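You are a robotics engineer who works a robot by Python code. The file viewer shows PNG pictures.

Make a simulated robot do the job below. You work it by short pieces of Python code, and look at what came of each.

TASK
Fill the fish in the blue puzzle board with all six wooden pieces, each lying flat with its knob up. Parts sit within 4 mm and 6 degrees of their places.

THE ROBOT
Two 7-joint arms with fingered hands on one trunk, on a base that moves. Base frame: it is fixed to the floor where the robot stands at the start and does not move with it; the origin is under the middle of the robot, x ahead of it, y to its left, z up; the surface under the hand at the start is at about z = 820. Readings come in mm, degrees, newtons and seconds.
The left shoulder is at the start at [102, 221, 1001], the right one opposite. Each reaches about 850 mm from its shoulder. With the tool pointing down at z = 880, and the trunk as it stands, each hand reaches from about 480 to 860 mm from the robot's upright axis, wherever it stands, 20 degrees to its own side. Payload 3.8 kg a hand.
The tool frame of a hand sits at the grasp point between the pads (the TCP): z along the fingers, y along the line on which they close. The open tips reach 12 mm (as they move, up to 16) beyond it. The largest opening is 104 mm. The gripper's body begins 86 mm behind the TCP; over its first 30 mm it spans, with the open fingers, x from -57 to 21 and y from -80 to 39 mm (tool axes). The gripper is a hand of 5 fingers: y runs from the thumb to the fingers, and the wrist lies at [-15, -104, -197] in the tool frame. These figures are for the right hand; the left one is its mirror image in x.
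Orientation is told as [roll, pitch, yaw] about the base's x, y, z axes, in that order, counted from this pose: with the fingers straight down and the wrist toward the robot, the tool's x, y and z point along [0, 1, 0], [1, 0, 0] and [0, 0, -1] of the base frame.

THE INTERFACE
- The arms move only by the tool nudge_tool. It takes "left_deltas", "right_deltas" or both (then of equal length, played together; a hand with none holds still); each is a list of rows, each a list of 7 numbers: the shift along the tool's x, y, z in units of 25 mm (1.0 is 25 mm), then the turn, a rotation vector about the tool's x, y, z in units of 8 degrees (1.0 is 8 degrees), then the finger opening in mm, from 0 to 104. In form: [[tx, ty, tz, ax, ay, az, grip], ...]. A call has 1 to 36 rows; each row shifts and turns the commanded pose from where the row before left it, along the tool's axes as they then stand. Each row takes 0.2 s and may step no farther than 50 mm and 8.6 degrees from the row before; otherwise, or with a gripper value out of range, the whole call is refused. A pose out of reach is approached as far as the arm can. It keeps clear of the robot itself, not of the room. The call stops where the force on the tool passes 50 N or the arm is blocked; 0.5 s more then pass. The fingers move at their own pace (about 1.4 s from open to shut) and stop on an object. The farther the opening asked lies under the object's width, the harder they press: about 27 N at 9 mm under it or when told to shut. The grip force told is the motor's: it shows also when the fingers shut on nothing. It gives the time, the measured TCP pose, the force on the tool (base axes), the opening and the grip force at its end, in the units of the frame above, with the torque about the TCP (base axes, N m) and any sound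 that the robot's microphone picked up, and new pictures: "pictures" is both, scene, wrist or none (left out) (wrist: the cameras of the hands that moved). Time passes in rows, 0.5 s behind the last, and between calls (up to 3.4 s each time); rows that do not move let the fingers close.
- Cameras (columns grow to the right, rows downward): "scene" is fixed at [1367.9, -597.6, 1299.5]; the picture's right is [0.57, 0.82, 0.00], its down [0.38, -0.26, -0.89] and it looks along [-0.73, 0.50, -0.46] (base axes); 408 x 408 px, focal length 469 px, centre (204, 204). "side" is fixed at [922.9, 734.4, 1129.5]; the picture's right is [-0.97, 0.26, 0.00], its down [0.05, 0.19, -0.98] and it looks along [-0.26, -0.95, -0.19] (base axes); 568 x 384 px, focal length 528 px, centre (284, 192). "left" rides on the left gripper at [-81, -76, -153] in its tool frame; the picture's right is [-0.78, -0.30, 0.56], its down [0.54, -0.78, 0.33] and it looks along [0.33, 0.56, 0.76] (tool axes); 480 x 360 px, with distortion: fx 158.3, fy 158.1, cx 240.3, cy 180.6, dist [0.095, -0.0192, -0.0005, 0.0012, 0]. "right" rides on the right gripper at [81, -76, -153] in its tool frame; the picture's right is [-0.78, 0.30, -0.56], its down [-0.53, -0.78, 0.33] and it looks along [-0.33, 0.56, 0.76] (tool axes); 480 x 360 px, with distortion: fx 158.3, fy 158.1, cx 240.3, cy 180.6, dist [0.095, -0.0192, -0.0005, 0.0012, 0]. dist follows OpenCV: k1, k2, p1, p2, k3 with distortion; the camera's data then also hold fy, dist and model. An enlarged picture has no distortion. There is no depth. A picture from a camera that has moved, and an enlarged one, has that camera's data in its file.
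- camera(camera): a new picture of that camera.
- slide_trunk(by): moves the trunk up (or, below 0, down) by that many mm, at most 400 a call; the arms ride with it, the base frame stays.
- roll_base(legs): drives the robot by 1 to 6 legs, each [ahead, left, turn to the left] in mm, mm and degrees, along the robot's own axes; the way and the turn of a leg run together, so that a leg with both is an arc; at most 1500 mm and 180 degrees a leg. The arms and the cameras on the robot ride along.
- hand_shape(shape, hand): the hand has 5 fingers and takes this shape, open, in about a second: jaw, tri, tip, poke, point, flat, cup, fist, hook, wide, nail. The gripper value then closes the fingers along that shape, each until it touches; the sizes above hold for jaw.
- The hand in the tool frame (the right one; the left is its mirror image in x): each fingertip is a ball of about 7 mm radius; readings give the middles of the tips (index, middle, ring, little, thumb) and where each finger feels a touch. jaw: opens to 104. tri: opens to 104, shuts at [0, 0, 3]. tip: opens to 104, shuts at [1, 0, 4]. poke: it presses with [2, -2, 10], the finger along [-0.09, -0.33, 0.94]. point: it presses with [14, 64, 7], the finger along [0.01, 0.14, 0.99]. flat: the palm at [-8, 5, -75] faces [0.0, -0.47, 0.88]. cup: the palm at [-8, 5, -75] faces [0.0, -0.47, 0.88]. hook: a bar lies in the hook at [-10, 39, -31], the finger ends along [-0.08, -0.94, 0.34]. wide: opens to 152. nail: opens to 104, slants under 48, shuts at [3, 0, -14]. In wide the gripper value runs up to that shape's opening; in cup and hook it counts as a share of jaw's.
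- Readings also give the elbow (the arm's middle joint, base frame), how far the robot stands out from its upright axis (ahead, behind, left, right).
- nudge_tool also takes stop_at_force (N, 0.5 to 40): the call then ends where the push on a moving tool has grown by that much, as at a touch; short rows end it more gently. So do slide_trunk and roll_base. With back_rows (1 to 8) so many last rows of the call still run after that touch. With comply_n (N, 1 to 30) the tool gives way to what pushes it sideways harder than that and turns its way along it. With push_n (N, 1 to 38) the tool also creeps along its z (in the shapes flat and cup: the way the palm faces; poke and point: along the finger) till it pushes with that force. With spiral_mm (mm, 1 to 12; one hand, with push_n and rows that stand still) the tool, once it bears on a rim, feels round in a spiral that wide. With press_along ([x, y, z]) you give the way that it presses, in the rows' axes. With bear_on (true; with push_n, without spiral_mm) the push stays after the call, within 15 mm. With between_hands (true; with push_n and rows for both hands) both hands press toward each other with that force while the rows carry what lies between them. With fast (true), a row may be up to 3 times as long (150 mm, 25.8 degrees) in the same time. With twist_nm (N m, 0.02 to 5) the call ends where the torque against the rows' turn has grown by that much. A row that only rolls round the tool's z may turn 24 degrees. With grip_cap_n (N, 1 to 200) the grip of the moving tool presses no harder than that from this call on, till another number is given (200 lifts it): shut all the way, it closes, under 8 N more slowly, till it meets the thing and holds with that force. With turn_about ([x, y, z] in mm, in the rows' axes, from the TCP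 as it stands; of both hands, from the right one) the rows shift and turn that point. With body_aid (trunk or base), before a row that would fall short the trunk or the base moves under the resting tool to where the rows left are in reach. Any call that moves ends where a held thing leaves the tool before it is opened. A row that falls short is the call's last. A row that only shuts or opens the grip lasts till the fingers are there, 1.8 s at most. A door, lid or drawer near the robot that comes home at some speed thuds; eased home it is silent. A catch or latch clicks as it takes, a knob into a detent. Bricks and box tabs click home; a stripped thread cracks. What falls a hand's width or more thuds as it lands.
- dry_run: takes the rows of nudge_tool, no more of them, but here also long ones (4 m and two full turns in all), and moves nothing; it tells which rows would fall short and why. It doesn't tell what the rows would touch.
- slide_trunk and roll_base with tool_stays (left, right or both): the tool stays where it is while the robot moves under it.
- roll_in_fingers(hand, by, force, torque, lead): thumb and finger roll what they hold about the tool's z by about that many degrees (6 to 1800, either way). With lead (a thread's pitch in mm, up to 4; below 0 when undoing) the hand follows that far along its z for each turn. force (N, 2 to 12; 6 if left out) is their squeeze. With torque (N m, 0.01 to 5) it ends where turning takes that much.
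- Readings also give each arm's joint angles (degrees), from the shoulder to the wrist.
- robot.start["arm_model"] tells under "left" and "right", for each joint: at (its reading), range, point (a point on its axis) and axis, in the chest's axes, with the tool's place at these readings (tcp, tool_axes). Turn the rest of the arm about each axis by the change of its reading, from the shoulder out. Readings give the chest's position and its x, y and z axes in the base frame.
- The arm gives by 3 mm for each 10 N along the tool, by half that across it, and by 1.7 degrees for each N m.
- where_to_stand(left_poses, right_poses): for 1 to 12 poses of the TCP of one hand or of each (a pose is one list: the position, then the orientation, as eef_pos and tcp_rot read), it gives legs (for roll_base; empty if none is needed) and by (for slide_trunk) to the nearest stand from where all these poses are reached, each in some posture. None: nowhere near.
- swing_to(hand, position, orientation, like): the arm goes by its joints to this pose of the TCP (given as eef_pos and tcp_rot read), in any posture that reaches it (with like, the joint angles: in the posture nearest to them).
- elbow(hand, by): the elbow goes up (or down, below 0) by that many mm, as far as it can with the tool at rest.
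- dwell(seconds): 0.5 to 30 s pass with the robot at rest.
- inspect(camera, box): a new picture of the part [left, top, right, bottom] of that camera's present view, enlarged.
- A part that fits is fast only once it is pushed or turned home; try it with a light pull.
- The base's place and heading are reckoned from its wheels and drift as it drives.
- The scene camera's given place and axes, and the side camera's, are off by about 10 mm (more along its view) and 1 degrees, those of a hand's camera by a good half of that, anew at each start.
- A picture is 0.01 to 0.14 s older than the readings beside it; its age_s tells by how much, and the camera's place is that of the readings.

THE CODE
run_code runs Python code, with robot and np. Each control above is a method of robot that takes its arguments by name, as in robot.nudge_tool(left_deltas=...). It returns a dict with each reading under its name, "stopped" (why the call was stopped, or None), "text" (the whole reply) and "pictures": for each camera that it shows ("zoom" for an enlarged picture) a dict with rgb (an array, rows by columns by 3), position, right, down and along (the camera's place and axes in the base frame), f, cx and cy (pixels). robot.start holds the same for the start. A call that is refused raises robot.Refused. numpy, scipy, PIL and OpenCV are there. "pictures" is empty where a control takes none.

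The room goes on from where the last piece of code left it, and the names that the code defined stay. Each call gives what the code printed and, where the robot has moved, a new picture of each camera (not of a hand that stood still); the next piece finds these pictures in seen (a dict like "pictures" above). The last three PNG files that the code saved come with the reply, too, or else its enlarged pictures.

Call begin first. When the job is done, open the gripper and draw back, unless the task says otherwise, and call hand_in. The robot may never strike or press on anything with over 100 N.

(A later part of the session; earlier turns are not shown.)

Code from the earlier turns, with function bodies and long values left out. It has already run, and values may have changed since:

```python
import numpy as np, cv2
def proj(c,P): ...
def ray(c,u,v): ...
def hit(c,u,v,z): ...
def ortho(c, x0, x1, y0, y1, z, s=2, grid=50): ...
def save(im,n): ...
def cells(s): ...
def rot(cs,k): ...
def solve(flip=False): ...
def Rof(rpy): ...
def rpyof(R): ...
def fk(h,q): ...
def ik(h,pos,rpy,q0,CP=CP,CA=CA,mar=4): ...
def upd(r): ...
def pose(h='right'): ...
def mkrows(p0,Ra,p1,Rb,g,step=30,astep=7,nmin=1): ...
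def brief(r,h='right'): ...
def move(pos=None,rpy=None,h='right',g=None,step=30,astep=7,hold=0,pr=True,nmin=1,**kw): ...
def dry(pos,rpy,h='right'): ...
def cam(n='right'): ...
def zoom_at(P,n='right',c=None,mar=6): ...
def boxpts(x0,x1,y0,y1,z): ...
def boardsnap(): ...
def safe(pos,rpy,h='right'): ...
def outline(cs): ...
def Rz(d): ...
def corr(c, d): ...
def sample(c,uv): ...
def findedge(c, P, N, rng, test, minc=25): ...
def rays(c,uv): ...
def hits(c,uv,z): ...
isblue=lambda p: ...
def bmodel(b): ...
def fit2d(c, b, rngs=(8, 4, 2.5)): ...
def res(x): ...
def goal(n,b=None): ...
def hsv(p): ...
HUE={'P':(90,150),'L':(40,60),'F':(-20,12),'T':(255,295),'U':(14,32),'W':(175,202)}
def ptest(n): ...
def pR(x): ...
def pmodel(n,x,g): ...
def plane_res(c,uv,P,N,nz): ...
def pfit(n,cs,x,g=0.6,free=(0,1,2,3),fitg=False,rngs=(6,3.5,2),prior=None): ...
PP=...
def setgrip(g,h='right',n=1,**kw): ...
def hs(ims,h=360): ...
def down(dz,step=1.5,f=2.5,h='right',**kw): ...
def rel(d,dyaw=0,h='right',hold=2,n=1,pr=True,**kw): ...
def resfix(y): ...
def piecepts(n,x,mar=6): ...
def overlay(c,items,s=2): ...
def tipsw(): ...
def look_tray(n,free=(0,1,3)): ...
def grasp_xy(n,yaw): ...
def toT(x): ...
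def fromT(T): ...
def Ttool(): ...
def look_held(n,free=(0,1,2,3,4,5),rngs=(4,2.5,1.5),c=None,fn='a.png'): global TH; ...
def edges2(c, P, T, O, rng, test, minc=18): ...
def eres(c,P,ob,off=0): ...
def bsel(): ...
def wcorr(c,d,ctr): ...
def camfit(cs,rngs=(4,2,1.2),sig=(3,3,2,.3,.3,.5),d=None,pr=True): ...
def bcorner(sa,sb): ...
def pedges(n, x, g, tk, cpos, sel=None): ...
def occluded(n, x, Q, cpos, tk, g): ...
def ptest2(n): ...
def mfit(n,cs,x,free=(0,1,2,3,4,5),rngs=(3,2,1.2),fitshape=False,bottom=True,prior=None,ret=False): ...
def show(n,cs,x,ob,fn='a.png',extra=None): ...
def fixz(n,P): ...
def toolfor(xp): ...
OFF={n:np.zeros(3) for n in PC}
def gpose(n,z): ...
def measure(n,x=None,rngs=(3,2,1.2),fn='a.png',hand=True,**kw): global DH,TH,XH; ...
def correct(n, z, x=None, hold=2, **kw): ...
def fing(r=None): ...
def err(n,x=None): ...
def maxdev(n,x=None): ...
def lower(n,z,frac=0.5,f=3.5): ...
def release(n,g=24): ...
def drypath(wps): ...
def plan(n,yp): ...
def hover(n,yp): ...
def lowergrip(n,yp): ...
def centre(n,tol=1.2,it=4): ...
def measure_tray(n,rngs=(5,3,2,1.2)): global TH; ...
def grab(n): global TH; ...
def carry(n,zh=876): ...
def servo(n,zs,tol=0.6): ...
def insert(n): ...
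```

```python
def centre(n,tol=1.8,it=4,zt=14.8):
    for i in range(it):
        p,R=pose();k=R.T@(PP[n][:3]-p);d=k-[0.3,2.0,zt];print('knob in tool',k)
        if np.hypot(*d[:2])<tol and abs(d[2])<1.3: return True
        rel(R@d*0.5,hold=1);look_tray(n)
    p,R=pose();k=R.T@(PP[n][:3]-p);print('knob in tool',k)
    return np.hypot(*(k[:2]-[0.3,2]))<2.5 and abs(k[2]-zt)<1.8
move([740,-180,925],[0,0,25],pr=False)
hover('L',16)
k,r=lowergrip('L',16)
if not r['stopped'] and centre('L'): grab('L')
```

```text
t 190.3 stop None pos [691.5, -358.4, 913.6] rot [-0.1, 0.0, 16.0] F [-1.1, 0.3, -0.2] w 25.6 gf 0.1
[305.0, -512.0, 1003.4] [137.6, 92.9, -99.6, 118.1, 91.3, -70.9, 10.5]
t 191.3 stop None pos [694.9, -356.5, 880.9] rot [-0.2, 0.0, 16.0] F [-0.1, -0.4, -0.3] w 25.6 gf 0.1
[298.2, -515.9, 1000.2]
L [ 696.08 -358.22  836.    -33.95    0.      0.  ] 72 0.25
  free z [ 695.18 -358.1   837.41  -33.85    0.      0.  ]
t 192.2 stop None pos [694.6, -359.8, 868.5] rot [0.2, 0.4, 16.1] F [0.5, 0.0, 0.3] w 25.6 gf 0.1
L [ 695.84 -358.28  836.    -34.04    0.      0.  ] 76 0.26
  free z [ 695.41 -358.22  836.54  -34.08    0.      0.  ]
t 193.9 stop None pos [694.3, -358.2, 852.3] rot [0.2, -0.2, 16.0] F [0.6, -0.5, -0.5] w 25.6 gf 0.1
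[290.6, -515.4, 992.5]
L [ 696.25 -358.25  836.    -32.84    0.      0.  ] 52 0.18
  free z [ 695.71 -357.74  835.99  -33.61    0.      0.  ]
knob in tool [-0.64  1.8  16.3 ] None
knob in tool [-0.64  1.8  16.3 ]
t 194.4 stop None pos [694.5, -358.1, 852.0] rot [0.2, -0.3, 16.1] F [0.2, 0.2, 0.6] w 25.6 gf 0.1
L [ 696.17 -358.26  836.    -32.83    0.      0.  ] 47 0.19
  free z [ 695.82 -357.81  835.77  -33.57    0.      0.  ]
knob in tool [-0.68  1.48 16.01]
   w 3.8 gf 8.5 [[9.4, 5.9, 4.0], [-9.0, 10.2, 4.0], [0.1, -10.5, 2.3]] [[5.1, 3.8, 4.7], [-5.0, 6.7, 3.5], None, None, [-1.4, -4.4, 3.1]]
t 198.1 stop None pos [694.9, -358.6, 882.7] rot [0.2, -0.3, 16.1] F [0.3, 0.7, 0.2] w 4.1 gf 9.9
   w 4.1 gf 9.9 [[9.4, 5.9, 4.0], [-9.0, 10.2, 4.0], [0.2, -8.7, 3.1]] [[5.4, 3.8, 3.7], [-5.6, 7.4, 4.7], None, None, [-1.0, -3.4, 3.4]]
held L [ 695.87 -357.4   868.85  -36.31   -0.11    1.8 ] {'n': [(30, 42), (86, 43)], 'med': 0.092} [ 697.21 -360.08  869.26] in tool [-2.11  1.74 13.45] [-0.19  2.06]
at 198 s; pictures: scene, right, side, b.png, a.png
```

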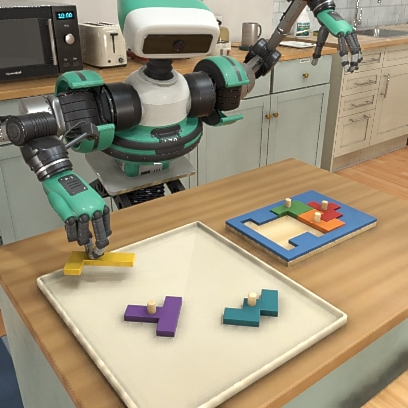

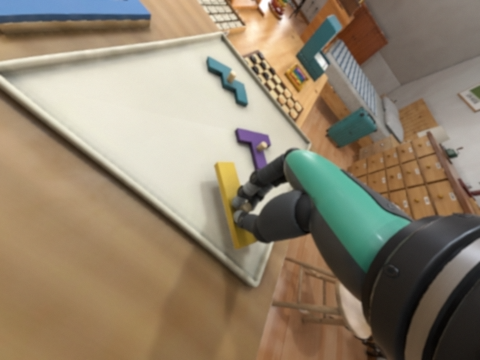

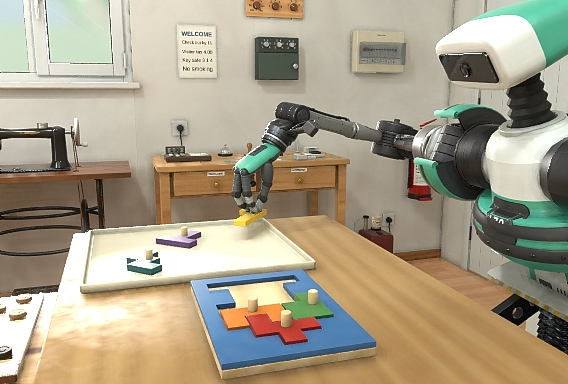

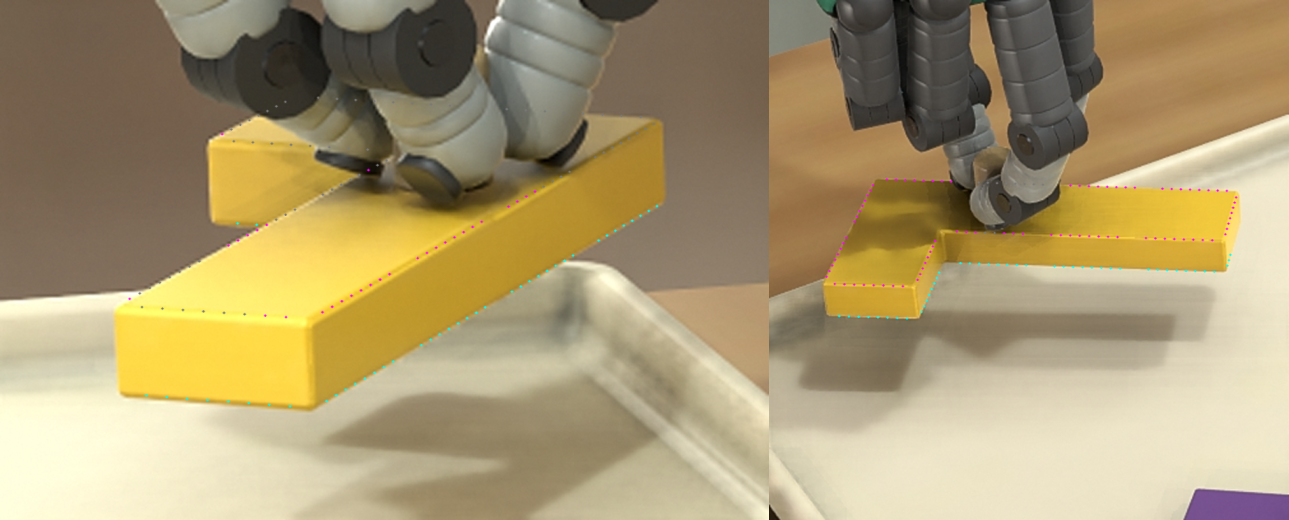

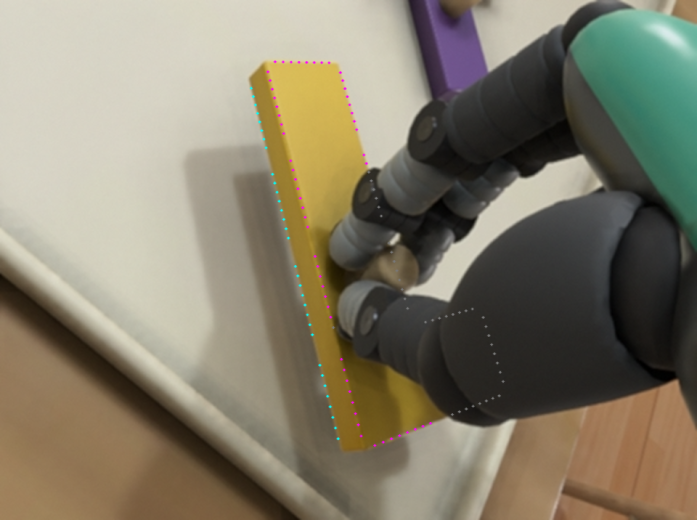

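```python
OFF['L']=np.array([0.1,0.1,0.1])
carry('L',880)
```

```text
[764.2   66.12 911.37] [ -0.19  -2.06 -35.63]
4 every row is in reach
t 202.0 stop None pos [730.5, -148.6, 914.2] rot [0.0, 0.1, -10.1] F [0.0, 0.5, -0.6] w 3.4 gf 9.6
[472.7, -433.4, 1085.0] [133.7, 52.5, -98.7, 120.5, 72.6, -84.0, 78.4]
   w 3.4 gf 9.6 [[9.4, 5.9, 4.0], [-9.0, 10.2, 4.0], [-1.0, -10.3, 3.9]] [[3.6, 4.1, 4.4], [-6.3, 6.4, 4.4], None, None, [-1.7, -3.7, 3.1]]
t 204.9 stop None pos [763.1, 70.6, 910.4] rot [-0.3, -2.1, -35.4] F [0.0, 0.1, -0.5] w 3.4 gf 9.7
[559.1, -189.3, 1111.4] [131.8, -0.6, -99.5, 78.8, 77.9, -100.3, 109.7]
   w 3.4 gf 9.7 [[9.4, 5.9, 4.0], [-9.0, 10.2, 4.0], [-1.0, -10.3, 3.9]] [[3.3, 4.0, 3.7], [-5.7, 7.3, 4.4], None, None, [-0.7, -3.6, 2.4]]
t 206.0 stop None pos [764.7, 64.9, 892.3] rot [-0.2, -2.2, -35.9] F [0.4, -0.3, -1.1] w 3.4 gf 9.6
[563.0, -192.6, 1103.7]
camfit right [ 0.36 -0.78 -0.29 -0.19 -0.12 -0.01] 146 0.063
L at [765.64  61.57 879.84 -87.43  -0.19  -0.72] ERR [ 0.9  -1.51  0.62 -0.19 -0.72] {'n': [(59, 32), (55, 40), (84, 48)], 'med': 0.147} in tool [-1.75  1.65 12.3 ]
at 206 s; pictures: scene, right, side, a.png
```

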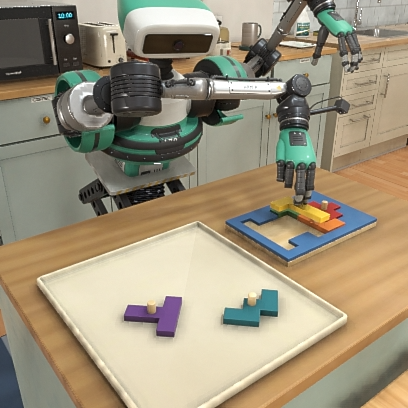

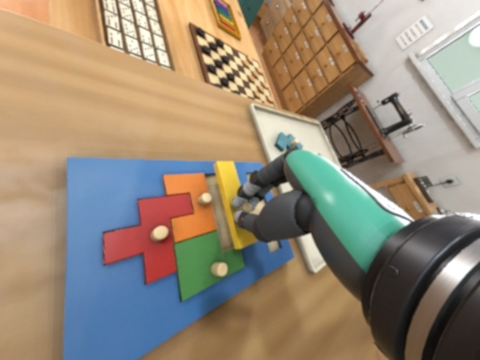

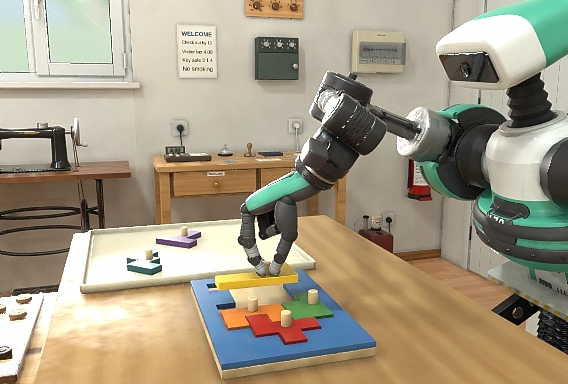

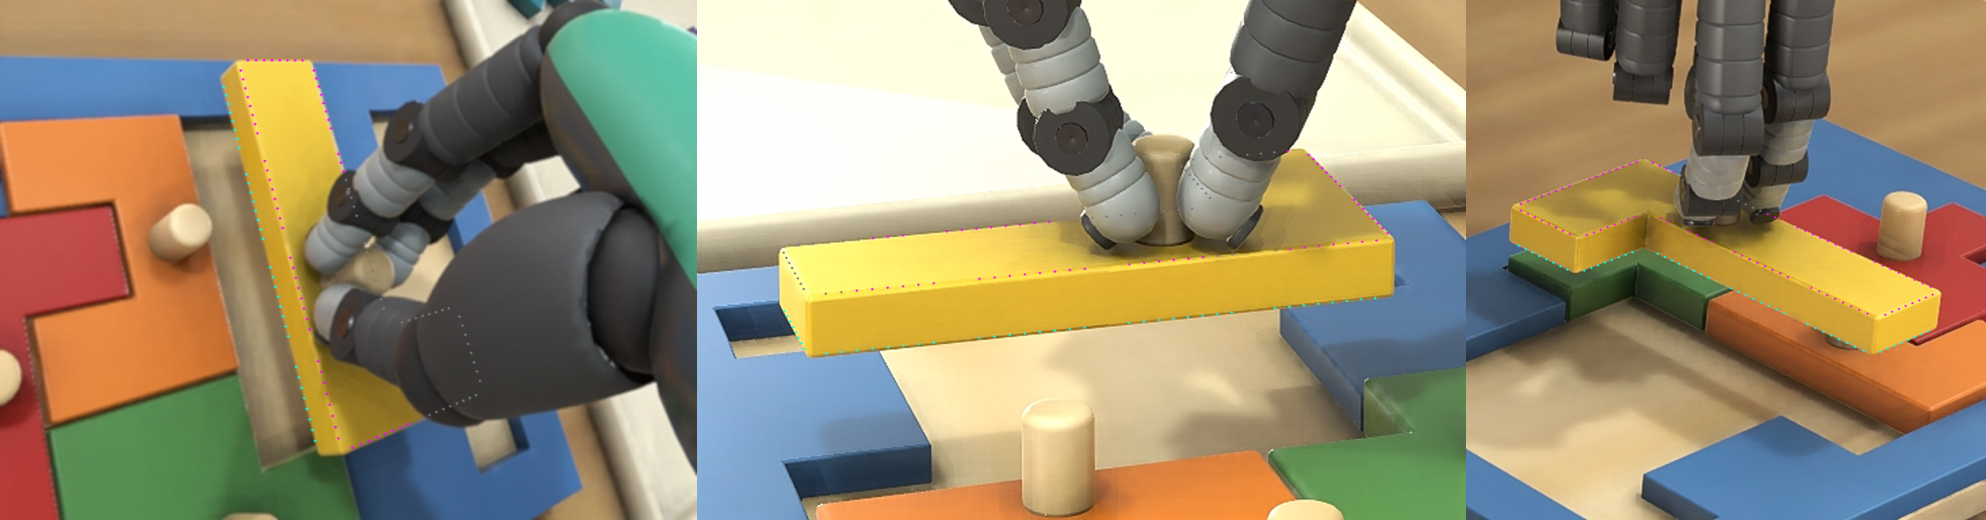

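```python
if servo('L',[866,858,858,858,858,858]): print(insert('L'))
```

```text
t 207.3 stop None pos [764.7, 65.5, 880.6] rot [-0.4, -1.7, -36.5] F [1.0, -0.1, -0.7] w 3.6 gf 10.0
camfit right [ 0.61  1.15  0.31 -0.12 -0.19 -0.1 ] 151 0.058
L at [765.81  62.38 867.13 -87.94   0.35  -0.11] ERR [ 1.06 -0.7   0.1   0.35 -0.11] {'n': [(59, 32), (54, 40), (84, 48)], 'med': 0.165} in tool [-3.02  2.67 13.92]
      maxdev 1.13
t 208.5 stop None pos [764.5, 66.2, 870.5] rot [-0.8, -1.7, -36.5] F [-0.5, 0.2, -0.2] w 4.3 gf 10.3
camfit right [-0.39  1.15 -0.79 -0.07 -0.21  0.06] 142 0.057
L at [764.38  62.99 857.79 -87.18  -0.64   0.38] ERR [-0.36 -0.09  0.86 -0.64  0.38] {'n': [(59, 32), (65, 30), (83, 48)], 'med': 0.172} in tool [-3.16  2.52 12.07]
      maxdev 0.78
t 209.0 stop None pos [764.9, 66.7, 871.0] rot [0.2, -1.6, -37.5] F [0.8, -0.9, -0.5] w 4.3 gf 10.4
camfit right [ 1.31  0.97  0.23 -0.31 -0.08  0.17] 146 0.058
L at [764.93  63.72 858.02 -88.03   0.07  -0.08] ERR [ 0.19  0.65  0.01  0.07 -0.08] {'n': [(59, 32), (57, 27), (83, 48)], 'med': 0.165} in tool [-4.05  1.07 13.31]
      maxdev 0.67
t 209.5 stop None pos [765.6, 65.2, 870.7] rot [0.2, -1.6, -37.5] F [0.3, -0.3, -0.3] w 4.3 gf 10.5
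camfit right [ 1.25  1.84  0.12 -0.18 -0.14 -0.11] 151 0.067
L at [765.34  62.8  857.68 -88.12   0.22  -0.16] ERR [ 0.6  -0.27 -0.08  0.22 -0.16] {'n': [(59, 32), (58, 27), (84, 48)], 'med': 0.164} in tool [-4.33  1.11 13.22]
      maxdev 0.64
t 210.3 stop None pos [763.6, 66.0, 872.0] rot [-0.3, -1.1, -37.5] F [0.3, -0.2, -0.2] w 4.3 gf 10.0
camfit right [ 0.62  0.76 -0.9  -0.24 -0.2  -0.04] 150 0.068
L at [763.94  62.6  858.3  -88.11  -0.03   0.5 ] ERR [-0.8  -0.48 -0.07 -0.03  0.5 ] {'n': [(59, 32), (58, 27), (83, 48)], 'med': 0.174} in tool [-3.42  2.18 12.92]
      maxdev 0.97
t 211.0 stop None pos [764.8, 66.0, 872.1] rot [0.1, -1.7, -37.4] F [0.3, -0.8, -0.5] w 4.3 gf 10.1
camfit right [-0.66  2.44  0.27 -0.15 -0.07 -0.04] 149 0.06
L at [764.97  63.32 857.9  -88.13   0.19  -0.06] ERR [ 0.22  0.25 -0.08  0.19 -0.06] {'n': [(58, 32), (60, 27), (83, 48)], 'med': 0.174} in tool [-3.61  3.39 14.62]
      maxdev 0.34
t 212.6 stop None pos [763.6, 65.2, 864.0] rot [0.2, -1.6, -37.5] F [0.3, 1.2, 0.4] w 4.3 gf 10.5
   meanF [0.27, 0.04, -0.38]
camfit right [ 0.24  0.59 -0.47 -0.2  -0.1  -0.05] 146 0.057
L at [764.42  62.56 851.13 -87.56  -0.45  -0.  ] ERR [-0.33 -0.52  0.48 -0.45 -0.  ] {'n': [(57, 0), (55, 0), (86, 0)], 'med': 0.198} in tool [-2.27  2.13 12.51]
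      maxdev 0.92
t 214.0 stop None pos [765.9, 65.8, 859.2] rot [0.2, -1.6, -37.5] F [0.0, 0.2, 0.0] w 3.9 gf 10.2
   meanF [-0.28, 0.38, -0.57]
camfit right [ 0.56  1.2  -1.33 -0.11 -0.2  -0.02] 152 0.052
L at [765.83  62.65 846.67 -87.73  -1.15   2.35] ERR [ 1.09 -0.42  0.32 -1.15  2.35] {'n': [(54, 0), (57, 0), (84, 0)], 'med': 0.162} in tool [-3.86  1.88 11.28]
      maxdev 0.88
t 215.2 stop None pos [763.9, 67.0, 856.4] rot [0.2, -1.7, -37.5] F [0.1, 0.0, 1.0] w 3.9 gf 10.1
   meanF [0.59, 0.02, -0.36]
camfit right [ 0.05  0.49  0.23 -0.23 -0.2   0.05] 140 0.059
L at [764.89  62.82 842.8  -87.75  -0.08   0.42] ERR [ 0.14 -0.25  0.29 -0.08  0.42] {'n': [(56, 0), (55, 0), (85, 0)], 'med': 0.142} in tool [-3.2   3.18 13.98]
      maxdev 0.47
True
at 215 s; pictures: scene, right, side, a.png
```

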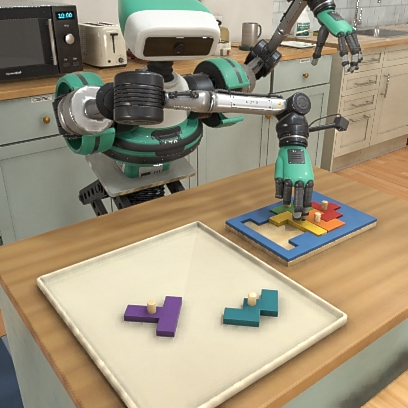

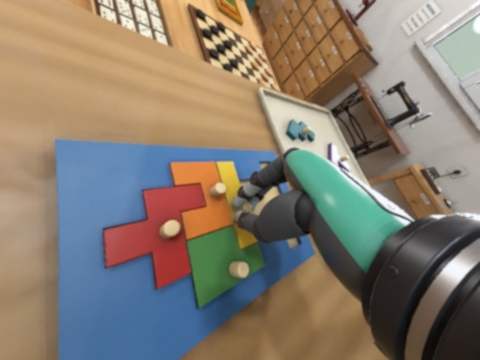

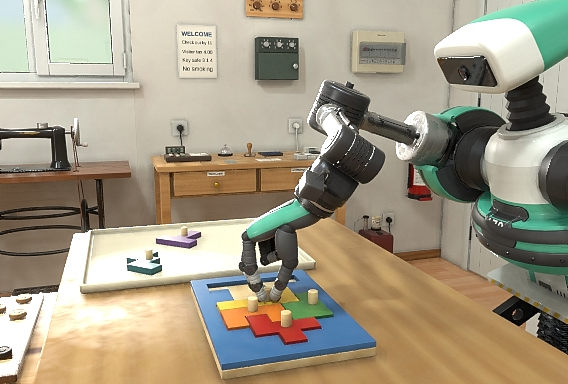

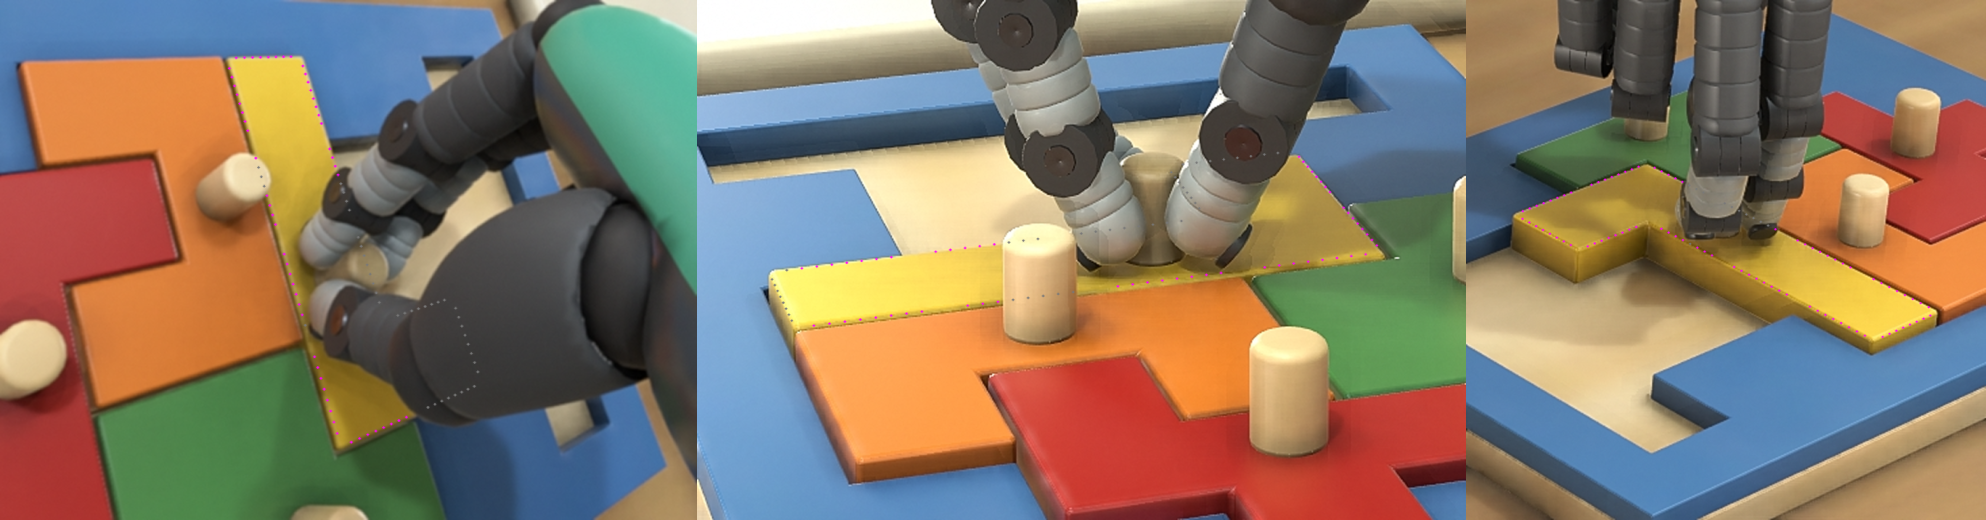

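```python
r=rel([0,0,-0.5],hold=2)
release('L')
move([790,20,925],[0,0,-25],pr=False)
ok=plan('W',0)
if ok:
    hover('W',0)
    k,r=lowergrip('W',0)
```

```text
t 216.0 stop None pos [763.7, 67.5, 856.3] rot [0.2, -1.7, -37.5] F [0.1, 0.1, 0.7] w 3.9 gf 10.3
   w 25.7 gf 0.0 [[9.3, 20.8, 3.6], [-8.8, 19.3, 3.5], [-0.3, -22.9, 4.2]] [None, None, None, None, [3.4, -27.0, 13.4]]
t 219.9 stop None pos [764.0, 66.6, 876.2] rot [0.2, -1.7, -37.6] F [-0.7, 0.2, -0.4] w 26.9 gf 0.1
t 220.8 stop None pos [763.3, 65.9, 902.4] rot [0.2, -1.6, -37.6] F [0.4, 0.0, 0.5] w 26.9 gf 0.0
camfit right [ 0.15  0.17  0.26 -0.11 -0.22 -0.03] 130 0.05
L at [763.93  64.02 842.43 -88.71  -0.31  -0.03] ERR [-0.82  0.95 -0.67 -0.31 -0.03] {'n': [(67, 0), (68, 0), (90, 0)], 'med': 0.133} in tool [-1.53 -0.04 60.27]
maxdev 1.3488717125840208
10 every row is in reach
t 224.6 stop None pos [919.3, -190.0, 913.4] rot [0.0, -0.3, 0.3] F [-0.2, 0.1, -0.1] w 28.9 gf 0.0
[532.7, -371.8, 1067.3] [125.2, 36.7, -97.6, 73.0, 78.9, -65.8, 39.5]
t 225.9 stop None pos [919.8, -188.0, 881.3] rot [0.0, 0.1, 0.1] F [-0.1, 0.3, -0.5] w 28.9 gf 0.1
[533.1, -376.2, 1059.7]
W [ 920.29 -190.99  836.   -132.65    0.      0.  ] 74 0.06
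  free z [ 920.24 -190.95  836.09 -132.66    0.      0.  ]
t 227.0 stop None pos [919.3, -192.7, 868.4] rot [0.0, 0.1, 0.1] F [0.3, -0.1, 1.0] w 28.9 gf 0.0
W [ 921.88 -191.99  836.   -132.76    0.      0.  ] 73 0.11
  free z [ 921.72 -191.9   836.27 -132.79    0.      0.  ]
t 228.8 stop None pos [919.3, -191.4, 849.6] rot [0.0, 0.1, -0.5] F [-0.3, 0.6, 0.0] w 28.9 gf 0.0
[534.8, -376.8, 1046.9]
W [ 920.07 -189.52  836.   -133.11    0.      0.  ] 58 0.21
  free z [ 921.2  -190.14  834.41 -132.75    0.      0.  ]
knob in tool [ 1.88  0.78 13.6 ] None
at 229 s; pictures: scene, right, side, a.png
```

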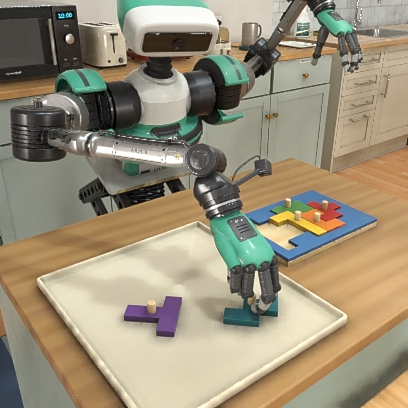

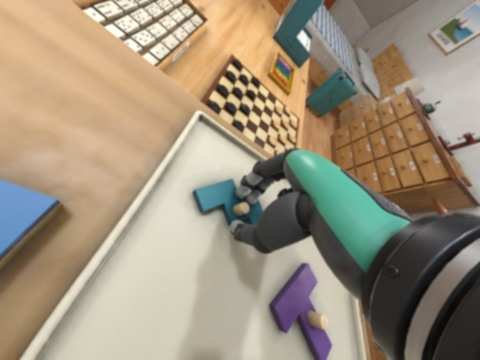

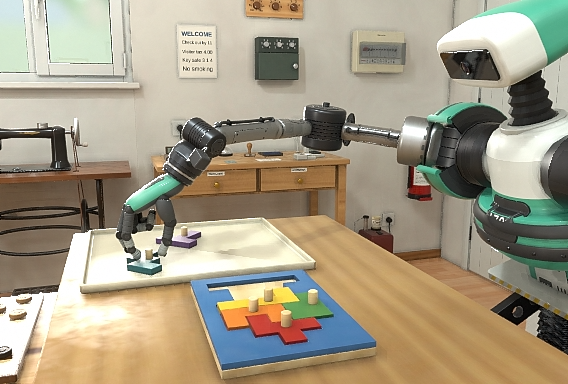

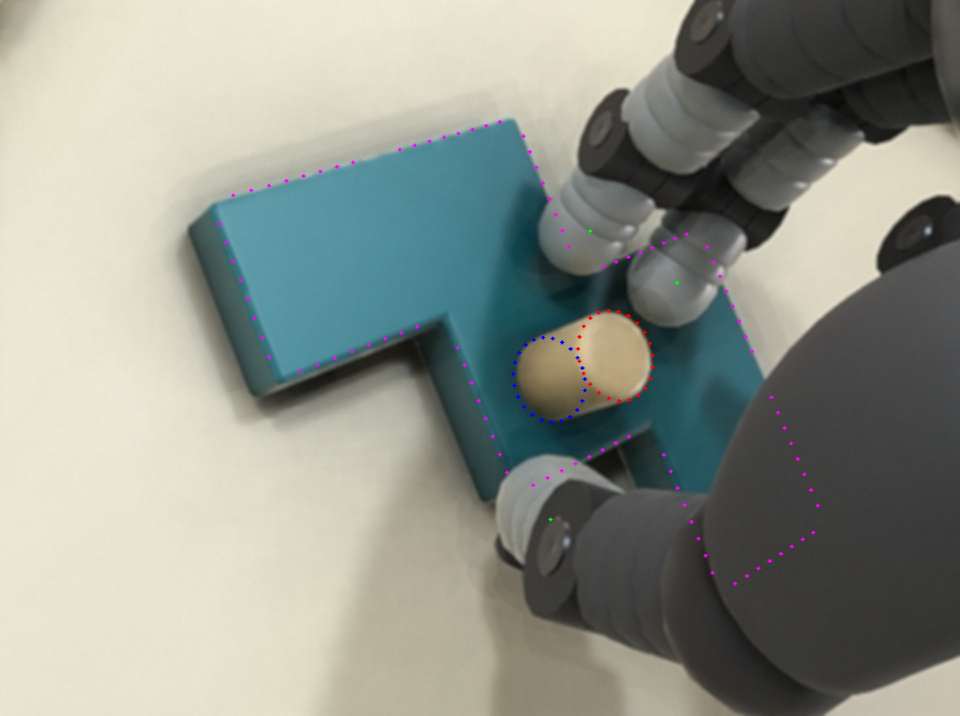

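```python
PP['W']=np.array([921.2,-190.14,834.6,-132.75,0,0])
grab('W')
OFF['W']=np.array([-0.3,0.2,0])
```

```text
w 3.4 gf 10.1 [[9.3, 9.0, 4.9], [-9.3, 5.3, 3.9], [0.1, -11.7, 2.3]] [[6.1, 5.0, 5.0], [-5.3, 3.9, 4.0], None, None, [0.0, -5.2, 2.6]]
t 233.3 stop None pos [919.5, -191.1, 882.1] rot [-0.1, 0.2, -0.4] F [0.2, 0.8, -0.5] w 3.9 gf 9.8
   w 3.9 gf 9.8 [[10.3, 7.8, 3.3], [-9.1, 7.4, 2.3], [0.0, -10.0, 1.6]] [[6.0, 5.6, 3.7], [-4.3, 3.9, 3.0], None, None, [-0.1, -5.4, 2.7]]
held W [ 918.49 -189.54  868.93 -121.7    -0.86    3.33] {'n': [(20, 19), (63, 24)], 'med': 0.059} [ 919.45 -190.43  868.97] in tool [ 0.7  -0.01 13.13] [0.79 3.12]
at 233 s; pictures: scene, right, side, b.png, a.png
```

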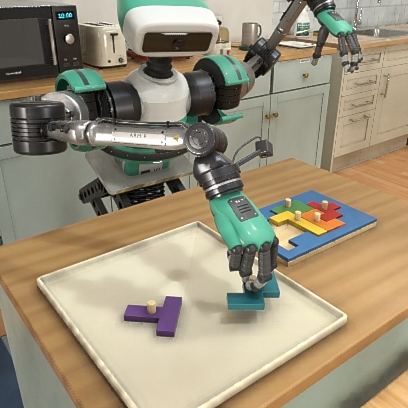

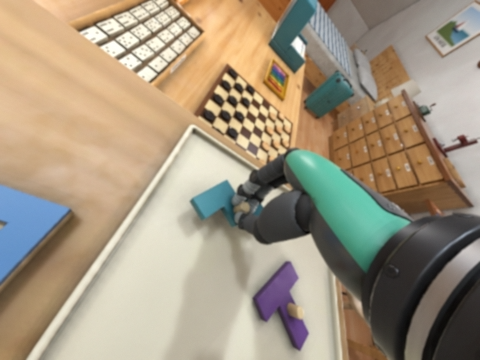

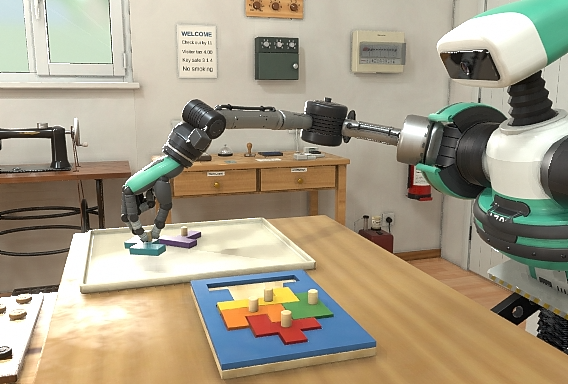

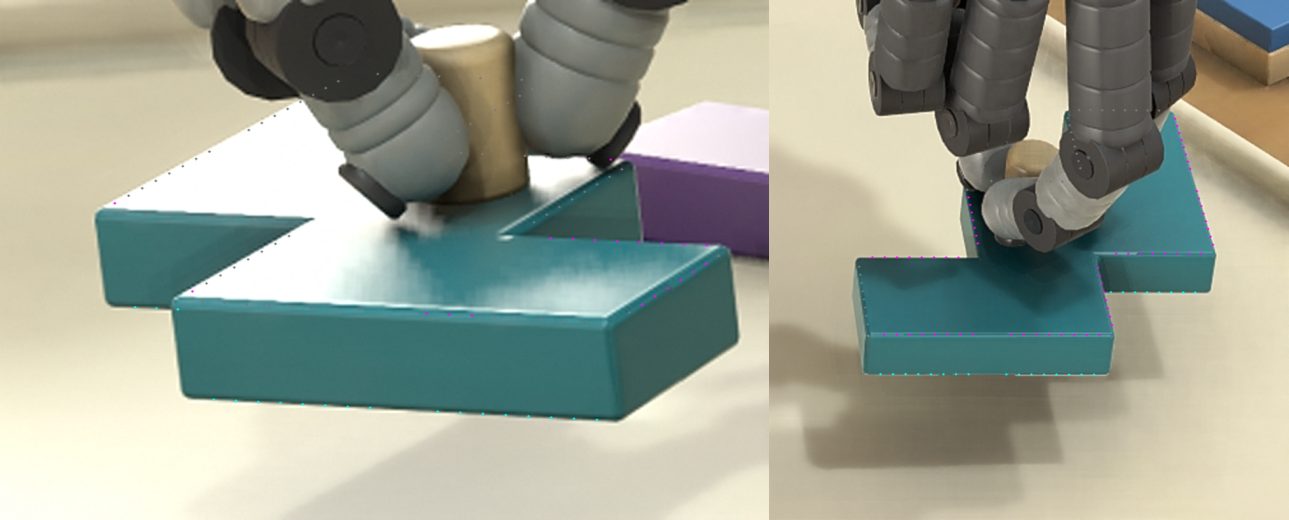

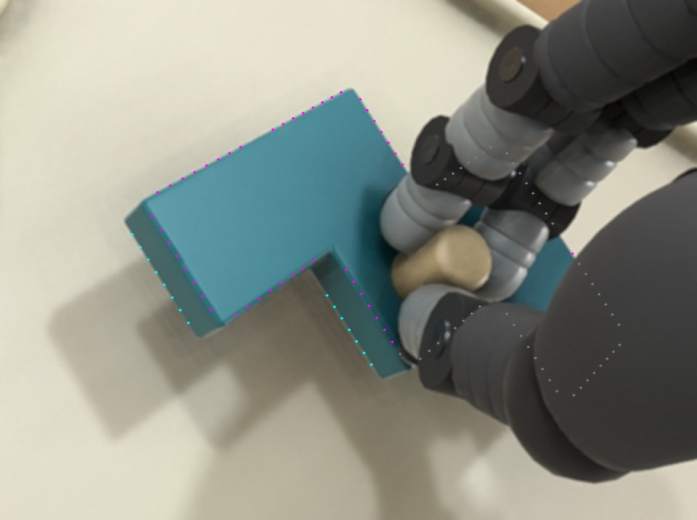

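```python
isblue=lambda p:p[2]-p[0]>45 and p[2]>95 and p[2]-p[1]>22
HUE['W']=(172,199)
carry('W',880)
```

```text
[737.16   6.64 911.1 ] [  0.79  -3.12 -56.89]
4 every row is in reach
t 236.5 stop None pos [829.8, -94.0, 913.6] rot [0.2, -0.5, -28.4] F [0.3, -0.5, -0.1] w 2.1 gf 9.8
[543.2, -329.8, 1093.9] [130.8, 27.2, -101.0, 90.0, 71.9, -88.8, 89.7]
   w 2.1 gf 9.8 [[10.6, 8.3, 5.6], [-9.2, 6.0, 3.8], [-0.2, -10.8, 3.1]] [[6.7, 4.6, 4.1], [-3.9, 3.3, 3.4], None, None, [0.6, -5.8, 3.5]]
t 239.1 stop None pos [736.5, 9.1, 910.8] rot [0.3, -2.9, -56.8] F [-0.3, 0.3, -1.6] w 3.0 gf 10.1
[552.9, -215.3, 1134.8] [135.7, 4.0, -104.7, 85.2, 88.1, -107.6, 129.6]
   w 3.0 gf 10.1 [[10.0, 8.7, 4.2], [-8.8, 6.4, 3.9], [0.7, -10.1, 2.7]] [[6.3, 5.0, 4.3], [-3.8, 4.1, 3.2], None, None, [0.3, -5.5, 3.6]]
t 240.2 stop None pos [736.4, 6.6, 893.0] rot [0.6, -2.7, -57.4] F [-0.3, 0.7, -0.6] w 2.8 gf 9.4
[555.9, -217.6, 1125.9]
camfit right [-0.6   1.09 -0.17  0.03 -0.37  0.02] 104 0.065
W at [ 738.57    6.91  879.69 -188.46    0.04   -1.6 ] ERR [  0.29   0.38 -10.32   0.04  -1.6 ] {'n': [(40, 8), (43, 24), (79, 48)], 'med': 0.109} in tool [ 2.01  1.65 13.06]
at 240 s; pictures: scene, right, side, a.png
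```

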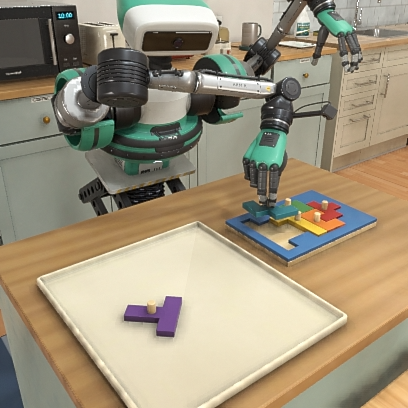

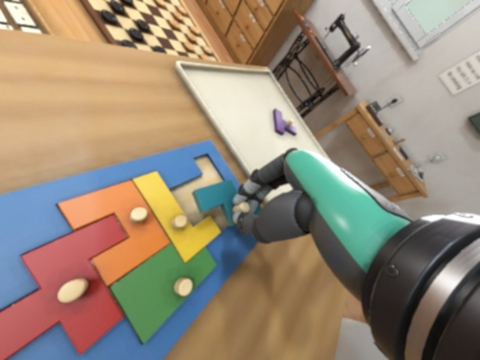

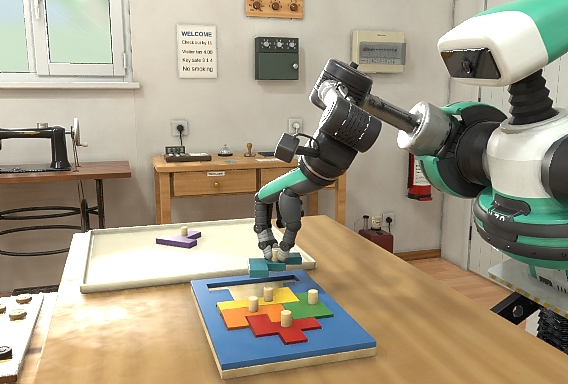

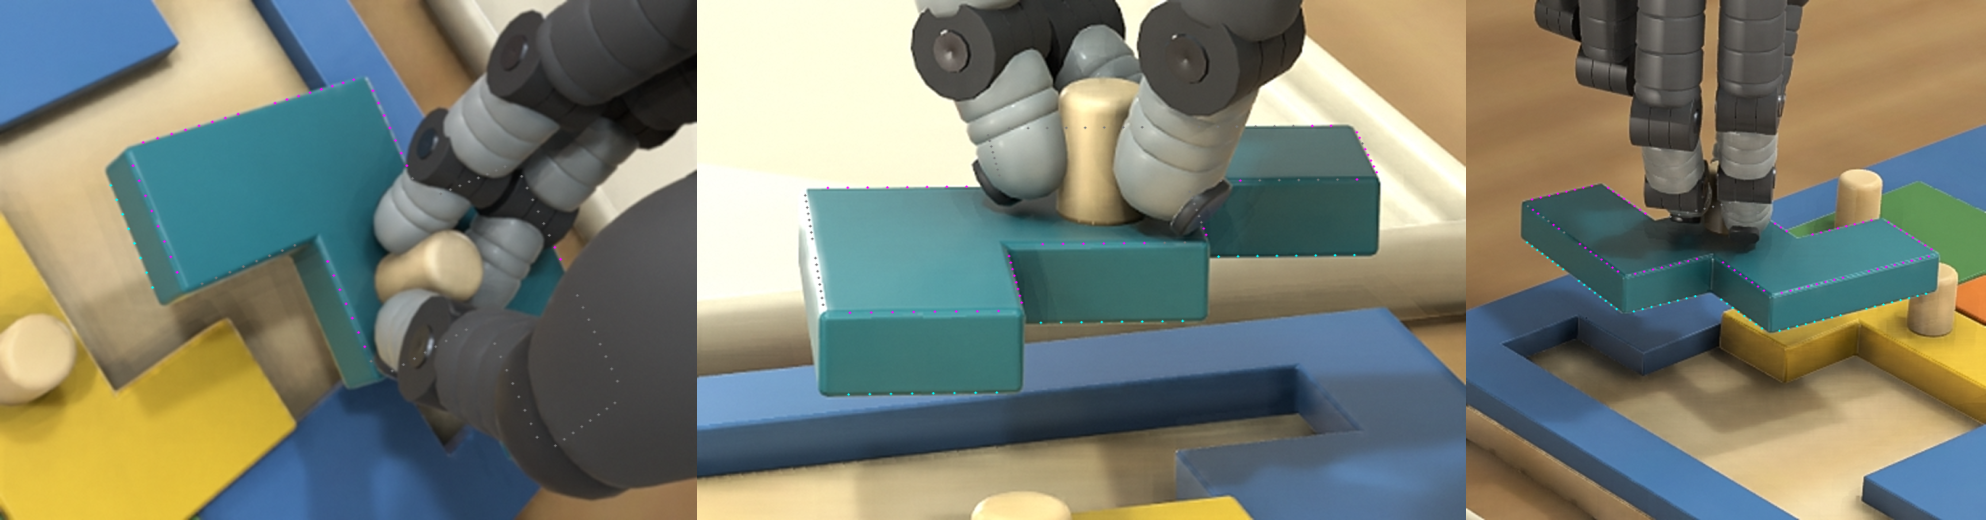

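```python
if servo('W',[876,866,858,858,858,858,858]): print(insert('W'))
```

```text
t 241.4 stop None pos [737.0, 5.6, 890.0] rot [-0.4, -2.4, -46.9] F [-0.1, 0.7, -0.7] w 2.6 gf 10.1
camfit right [ 0.1   0.84 -0.47 -0.11 -0.4   0.08] 119 0.075
W at [ 738.65    6.57  876.49 -174.42    0.37   -0.64] ERR [ 0.37  0.04  3.72  0.37 -0.64] {'n': [(47, 6), (61, 36), (82, 48)], 'med': 0.12} in tool [ 1.42  0.56 13.03]
      maxdev 2.92
t 242.5 stop None pos [737.2, 7.0, 879.4] rot [-1.4, -1.9, -50.5] F [1.1, -0.1, 0.2] w 2.6 gf 10.1
camfit right [-0.06  0.93  0.79  0.04 -0.36 -0.02] 108 0.058
W at [ 737.99    6.39  865.96 -177.9    -0.03    0.28] ERR [-0.29 -0.14  0.24 -0.03  0.28] {'n': [(47, 0), (66, 26), (82, 48)], 'med': 0.117} in tool [ 0.18  1.38 14.07]
      maxdev 0.52
t 243.2 stop None pos [737.1, 6.6, 871.1] rot [-1.1, -2.5, -50.5] F [0.0, 0.4, 0.2] w 2.6 gf 9.4
camfit right [ 1.02  0.25  1.15  0.02 -0.15  0.13] 101 0.056
W at [ 739.11    6.03  858.86 -177.76   -0.4    -0.22] ERR [ 0.82 -0.5   0.38 -0.4  -0.22] {'n': [(47, 0), (66, 22), (82, 48)], 'med': 0.096} in tool [ 0.45  0.56 13.33]
      maxdev 1.1
t 244.0 stop None pos [736.2, 6.2, 871.1] rot [-0.9, -1.8, -51.0] F [0.0, 0.6, 0.4] w 2.6 gf 9.8
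camfit right [-0.31  1.02 -0.43 -0.07 -0.16  0.01] 99 0.057
W at [ 737.86    7.23  857.55 -178.23    0.34   -0.1 ] ERR [-0.42  0.69 -0.08  0.34 -0.1 ] {'n': [(47, 0), (66, 18), (81, 48)], 'med': 0.101} in tool [ 1.76  0.85 13.14]
      maxdev 0.83
t 244.6 stop None pos [736.1, 5.4, 871.1] rot [-1.4, -2.0, -51.0] F [-0.1, 0.1, -0.3] w 2.6 gf 9.8
camfit right [ 1.56  1.48  0.36  0.06 -0.37  0.08] 105 0.078
W at [ 737.52    6.23  857.73 -178.23   -0.09    0.26] ERR [-0.76 -0.3  -0.09 -0.09  0.26] {'n': [(47, 0), (67, 16), (82, 48)], 'med': 0.1} in tool [-0.13 -0.08 13.48]
      maxdev 0.88
t 245.2 stop None pos [737.3, 6.8, 871.8] rot [-1.4, -2.0, -51.0] F [0.3, -0.3, 0.6] w 2.6 gf 10.9
camfit right [ 0.66  0.92 -0.3   0.   -0.15  0.06] 100 0.051
W at [ 738.48    6.11  857.96 -178.21   -0.14    0.2 ] ERR [ 0.2  -0.42 -0.07 -0.14  0.2 ] {'n': [(47, 0), (69, 19), (82, 48)], 'med': 0.088} in tool [-0.28  1.07 13.52]
      maxdev 0.5
t 246.8 stop None pos [737.8, 5.1, 863.8] rot [-1.3, -2.0, -51.0] F [-0.1, -0.2, 0.2] w 2.6 gf 10.0
   meanF [-0.03, 0.01, -0.25]
camfit right [ 0.42  1.12  1.43 -0.1  -0.16  0.06] 99 0.062
W at [ 738.37    5.95  850.6  -178.24    0.12    0.3 ] ERR [ 0.09 -0.59 -0.1   0.12  0.3 ] {'n': [(47, 0), (56, 0), (82, 0)], 'med': 0.081} in tool [ 0.26 -0.24 14.67]
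      maxdev 0.63
t 248.0 stop None pos [738.1, 6.5, 860.6] rot [-1.4, -2.0, -51.0] F [-0.2, -0.3, -0.4] w 2.6 gf 9.5
   meanF [0.09, 0.37, -0.44]
camfit right [-0.07  0.95 -0.73 -0.09 -0.12  0.05] 92 0.052
W at [ 739.12    7.02  846.56 -177.6    -0.01    0.06] ERR [ 0.83  0.49  0.54 -0.01  0.06] {'n': [(47, 0), (50, 0), (82, 0)], 'med': 0.113} in tool [ 0.87  0.51 13.38]
      maxdev 1.19
t 249.7 stop None pos [737.8, 7.0, 856.6] rot [-1.3, -2.0, -51.0] F [0.4, 0.2, 1.0] w 2.9 gf 9.9
   meanF [-0.08, 0.01, 0.2]
camfit right [-0.55  0.03  0.41 -0.09 -0.05  0.08] 90 0.051
W at [ 738.45    7.22  842.6  -177.31    0.15   -0.11] ERR [ 0.16  0.69  0.83  0.15 -0.11] {'n': [(47, 0), (54, 0), (82, 0)], 'med': 0.127} in tool [ 1.32  0.01 14.49]
      maxdev 1.26
True
at 250 s; pictures: scene, right, side, a.png
```

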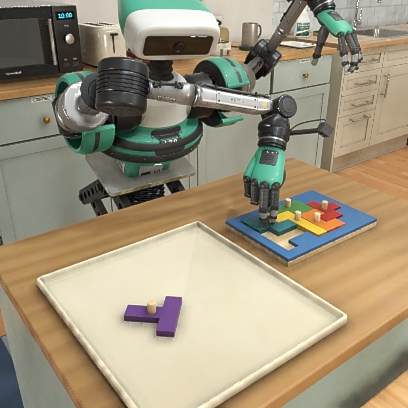

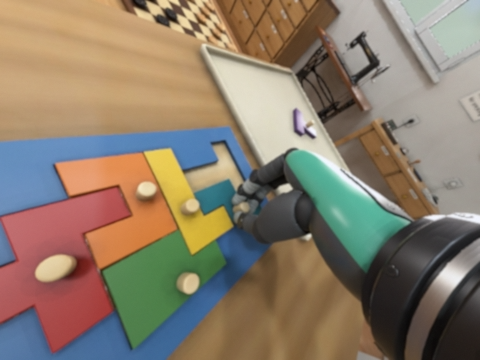

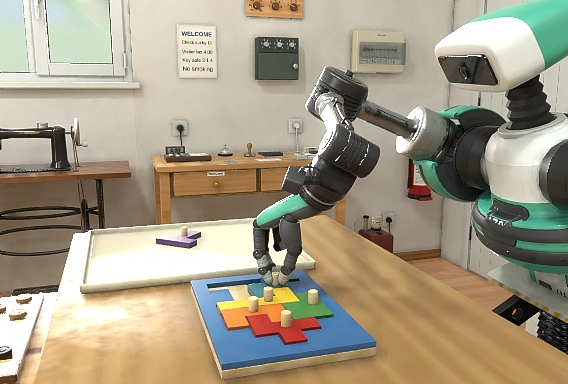

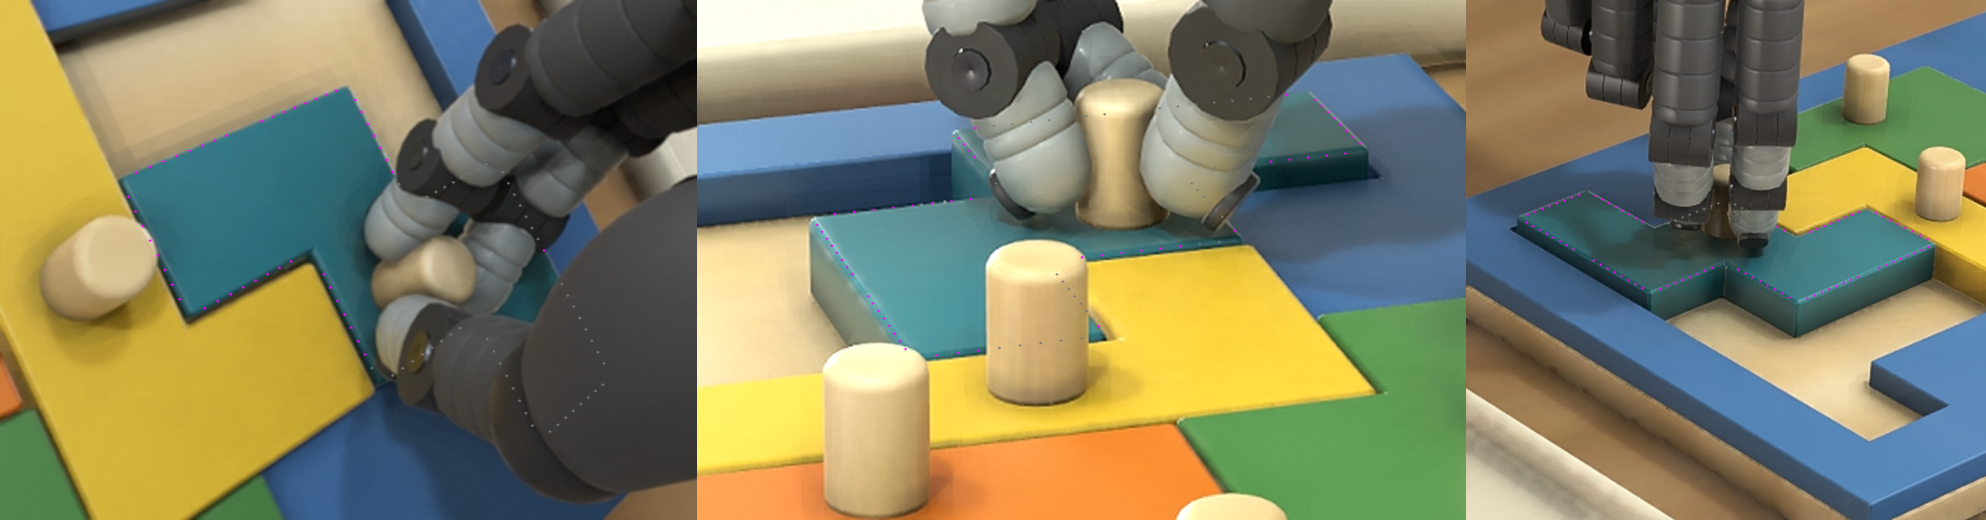

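```python
release('W')
move([790,-60,925],[0,0,-20],pr=False)
move([830,-220,925],[0,0,20],pr=False)
for yp in(45,55,65,75,85): print(yp);plan('T',yp)
```

```text
w 24.3 gf 0.0 [[9.1, 18.4, 3.6], [-8.7, 18.6, 3.8], [0.0, -21.9, 3.4]] None
t 253.7 stop None pos [738.4, 6.2, 877.7] rot [-0.9, -2.3, -51.0] F [-0.8, -0.2, -1.2] w 24.1 gf 0.1
t 254.9 stop None pos [737.4, 7.2, 901.4] rot [-0.9, -2.3, -51.0] F [-0.9, -0.2, 0.8] w 24.1 gf 0.0
camfit right [-0.6  -0.77 -0.88 -0.05 -0.23  0.09] 112 0.068
W at [ 738.86    7.47  842.37 -177.65    0.03   -0.41] ERR [ 0.58  0.94  0.49  0.03 -0.41] {'n': [(68, 0), (80, 0), (90, 0)], 'med': 0.119} in tool [ 3.12 -1.93 58.04]
maxdev 1.2407787339531446
45
13 every row is in reach
55
13 every row is in reach
65
14 every row is in reach
75
14 every row is in reach
85
15 every row is in reach
at 258 s; pictures: scene, right, side, a.png
```

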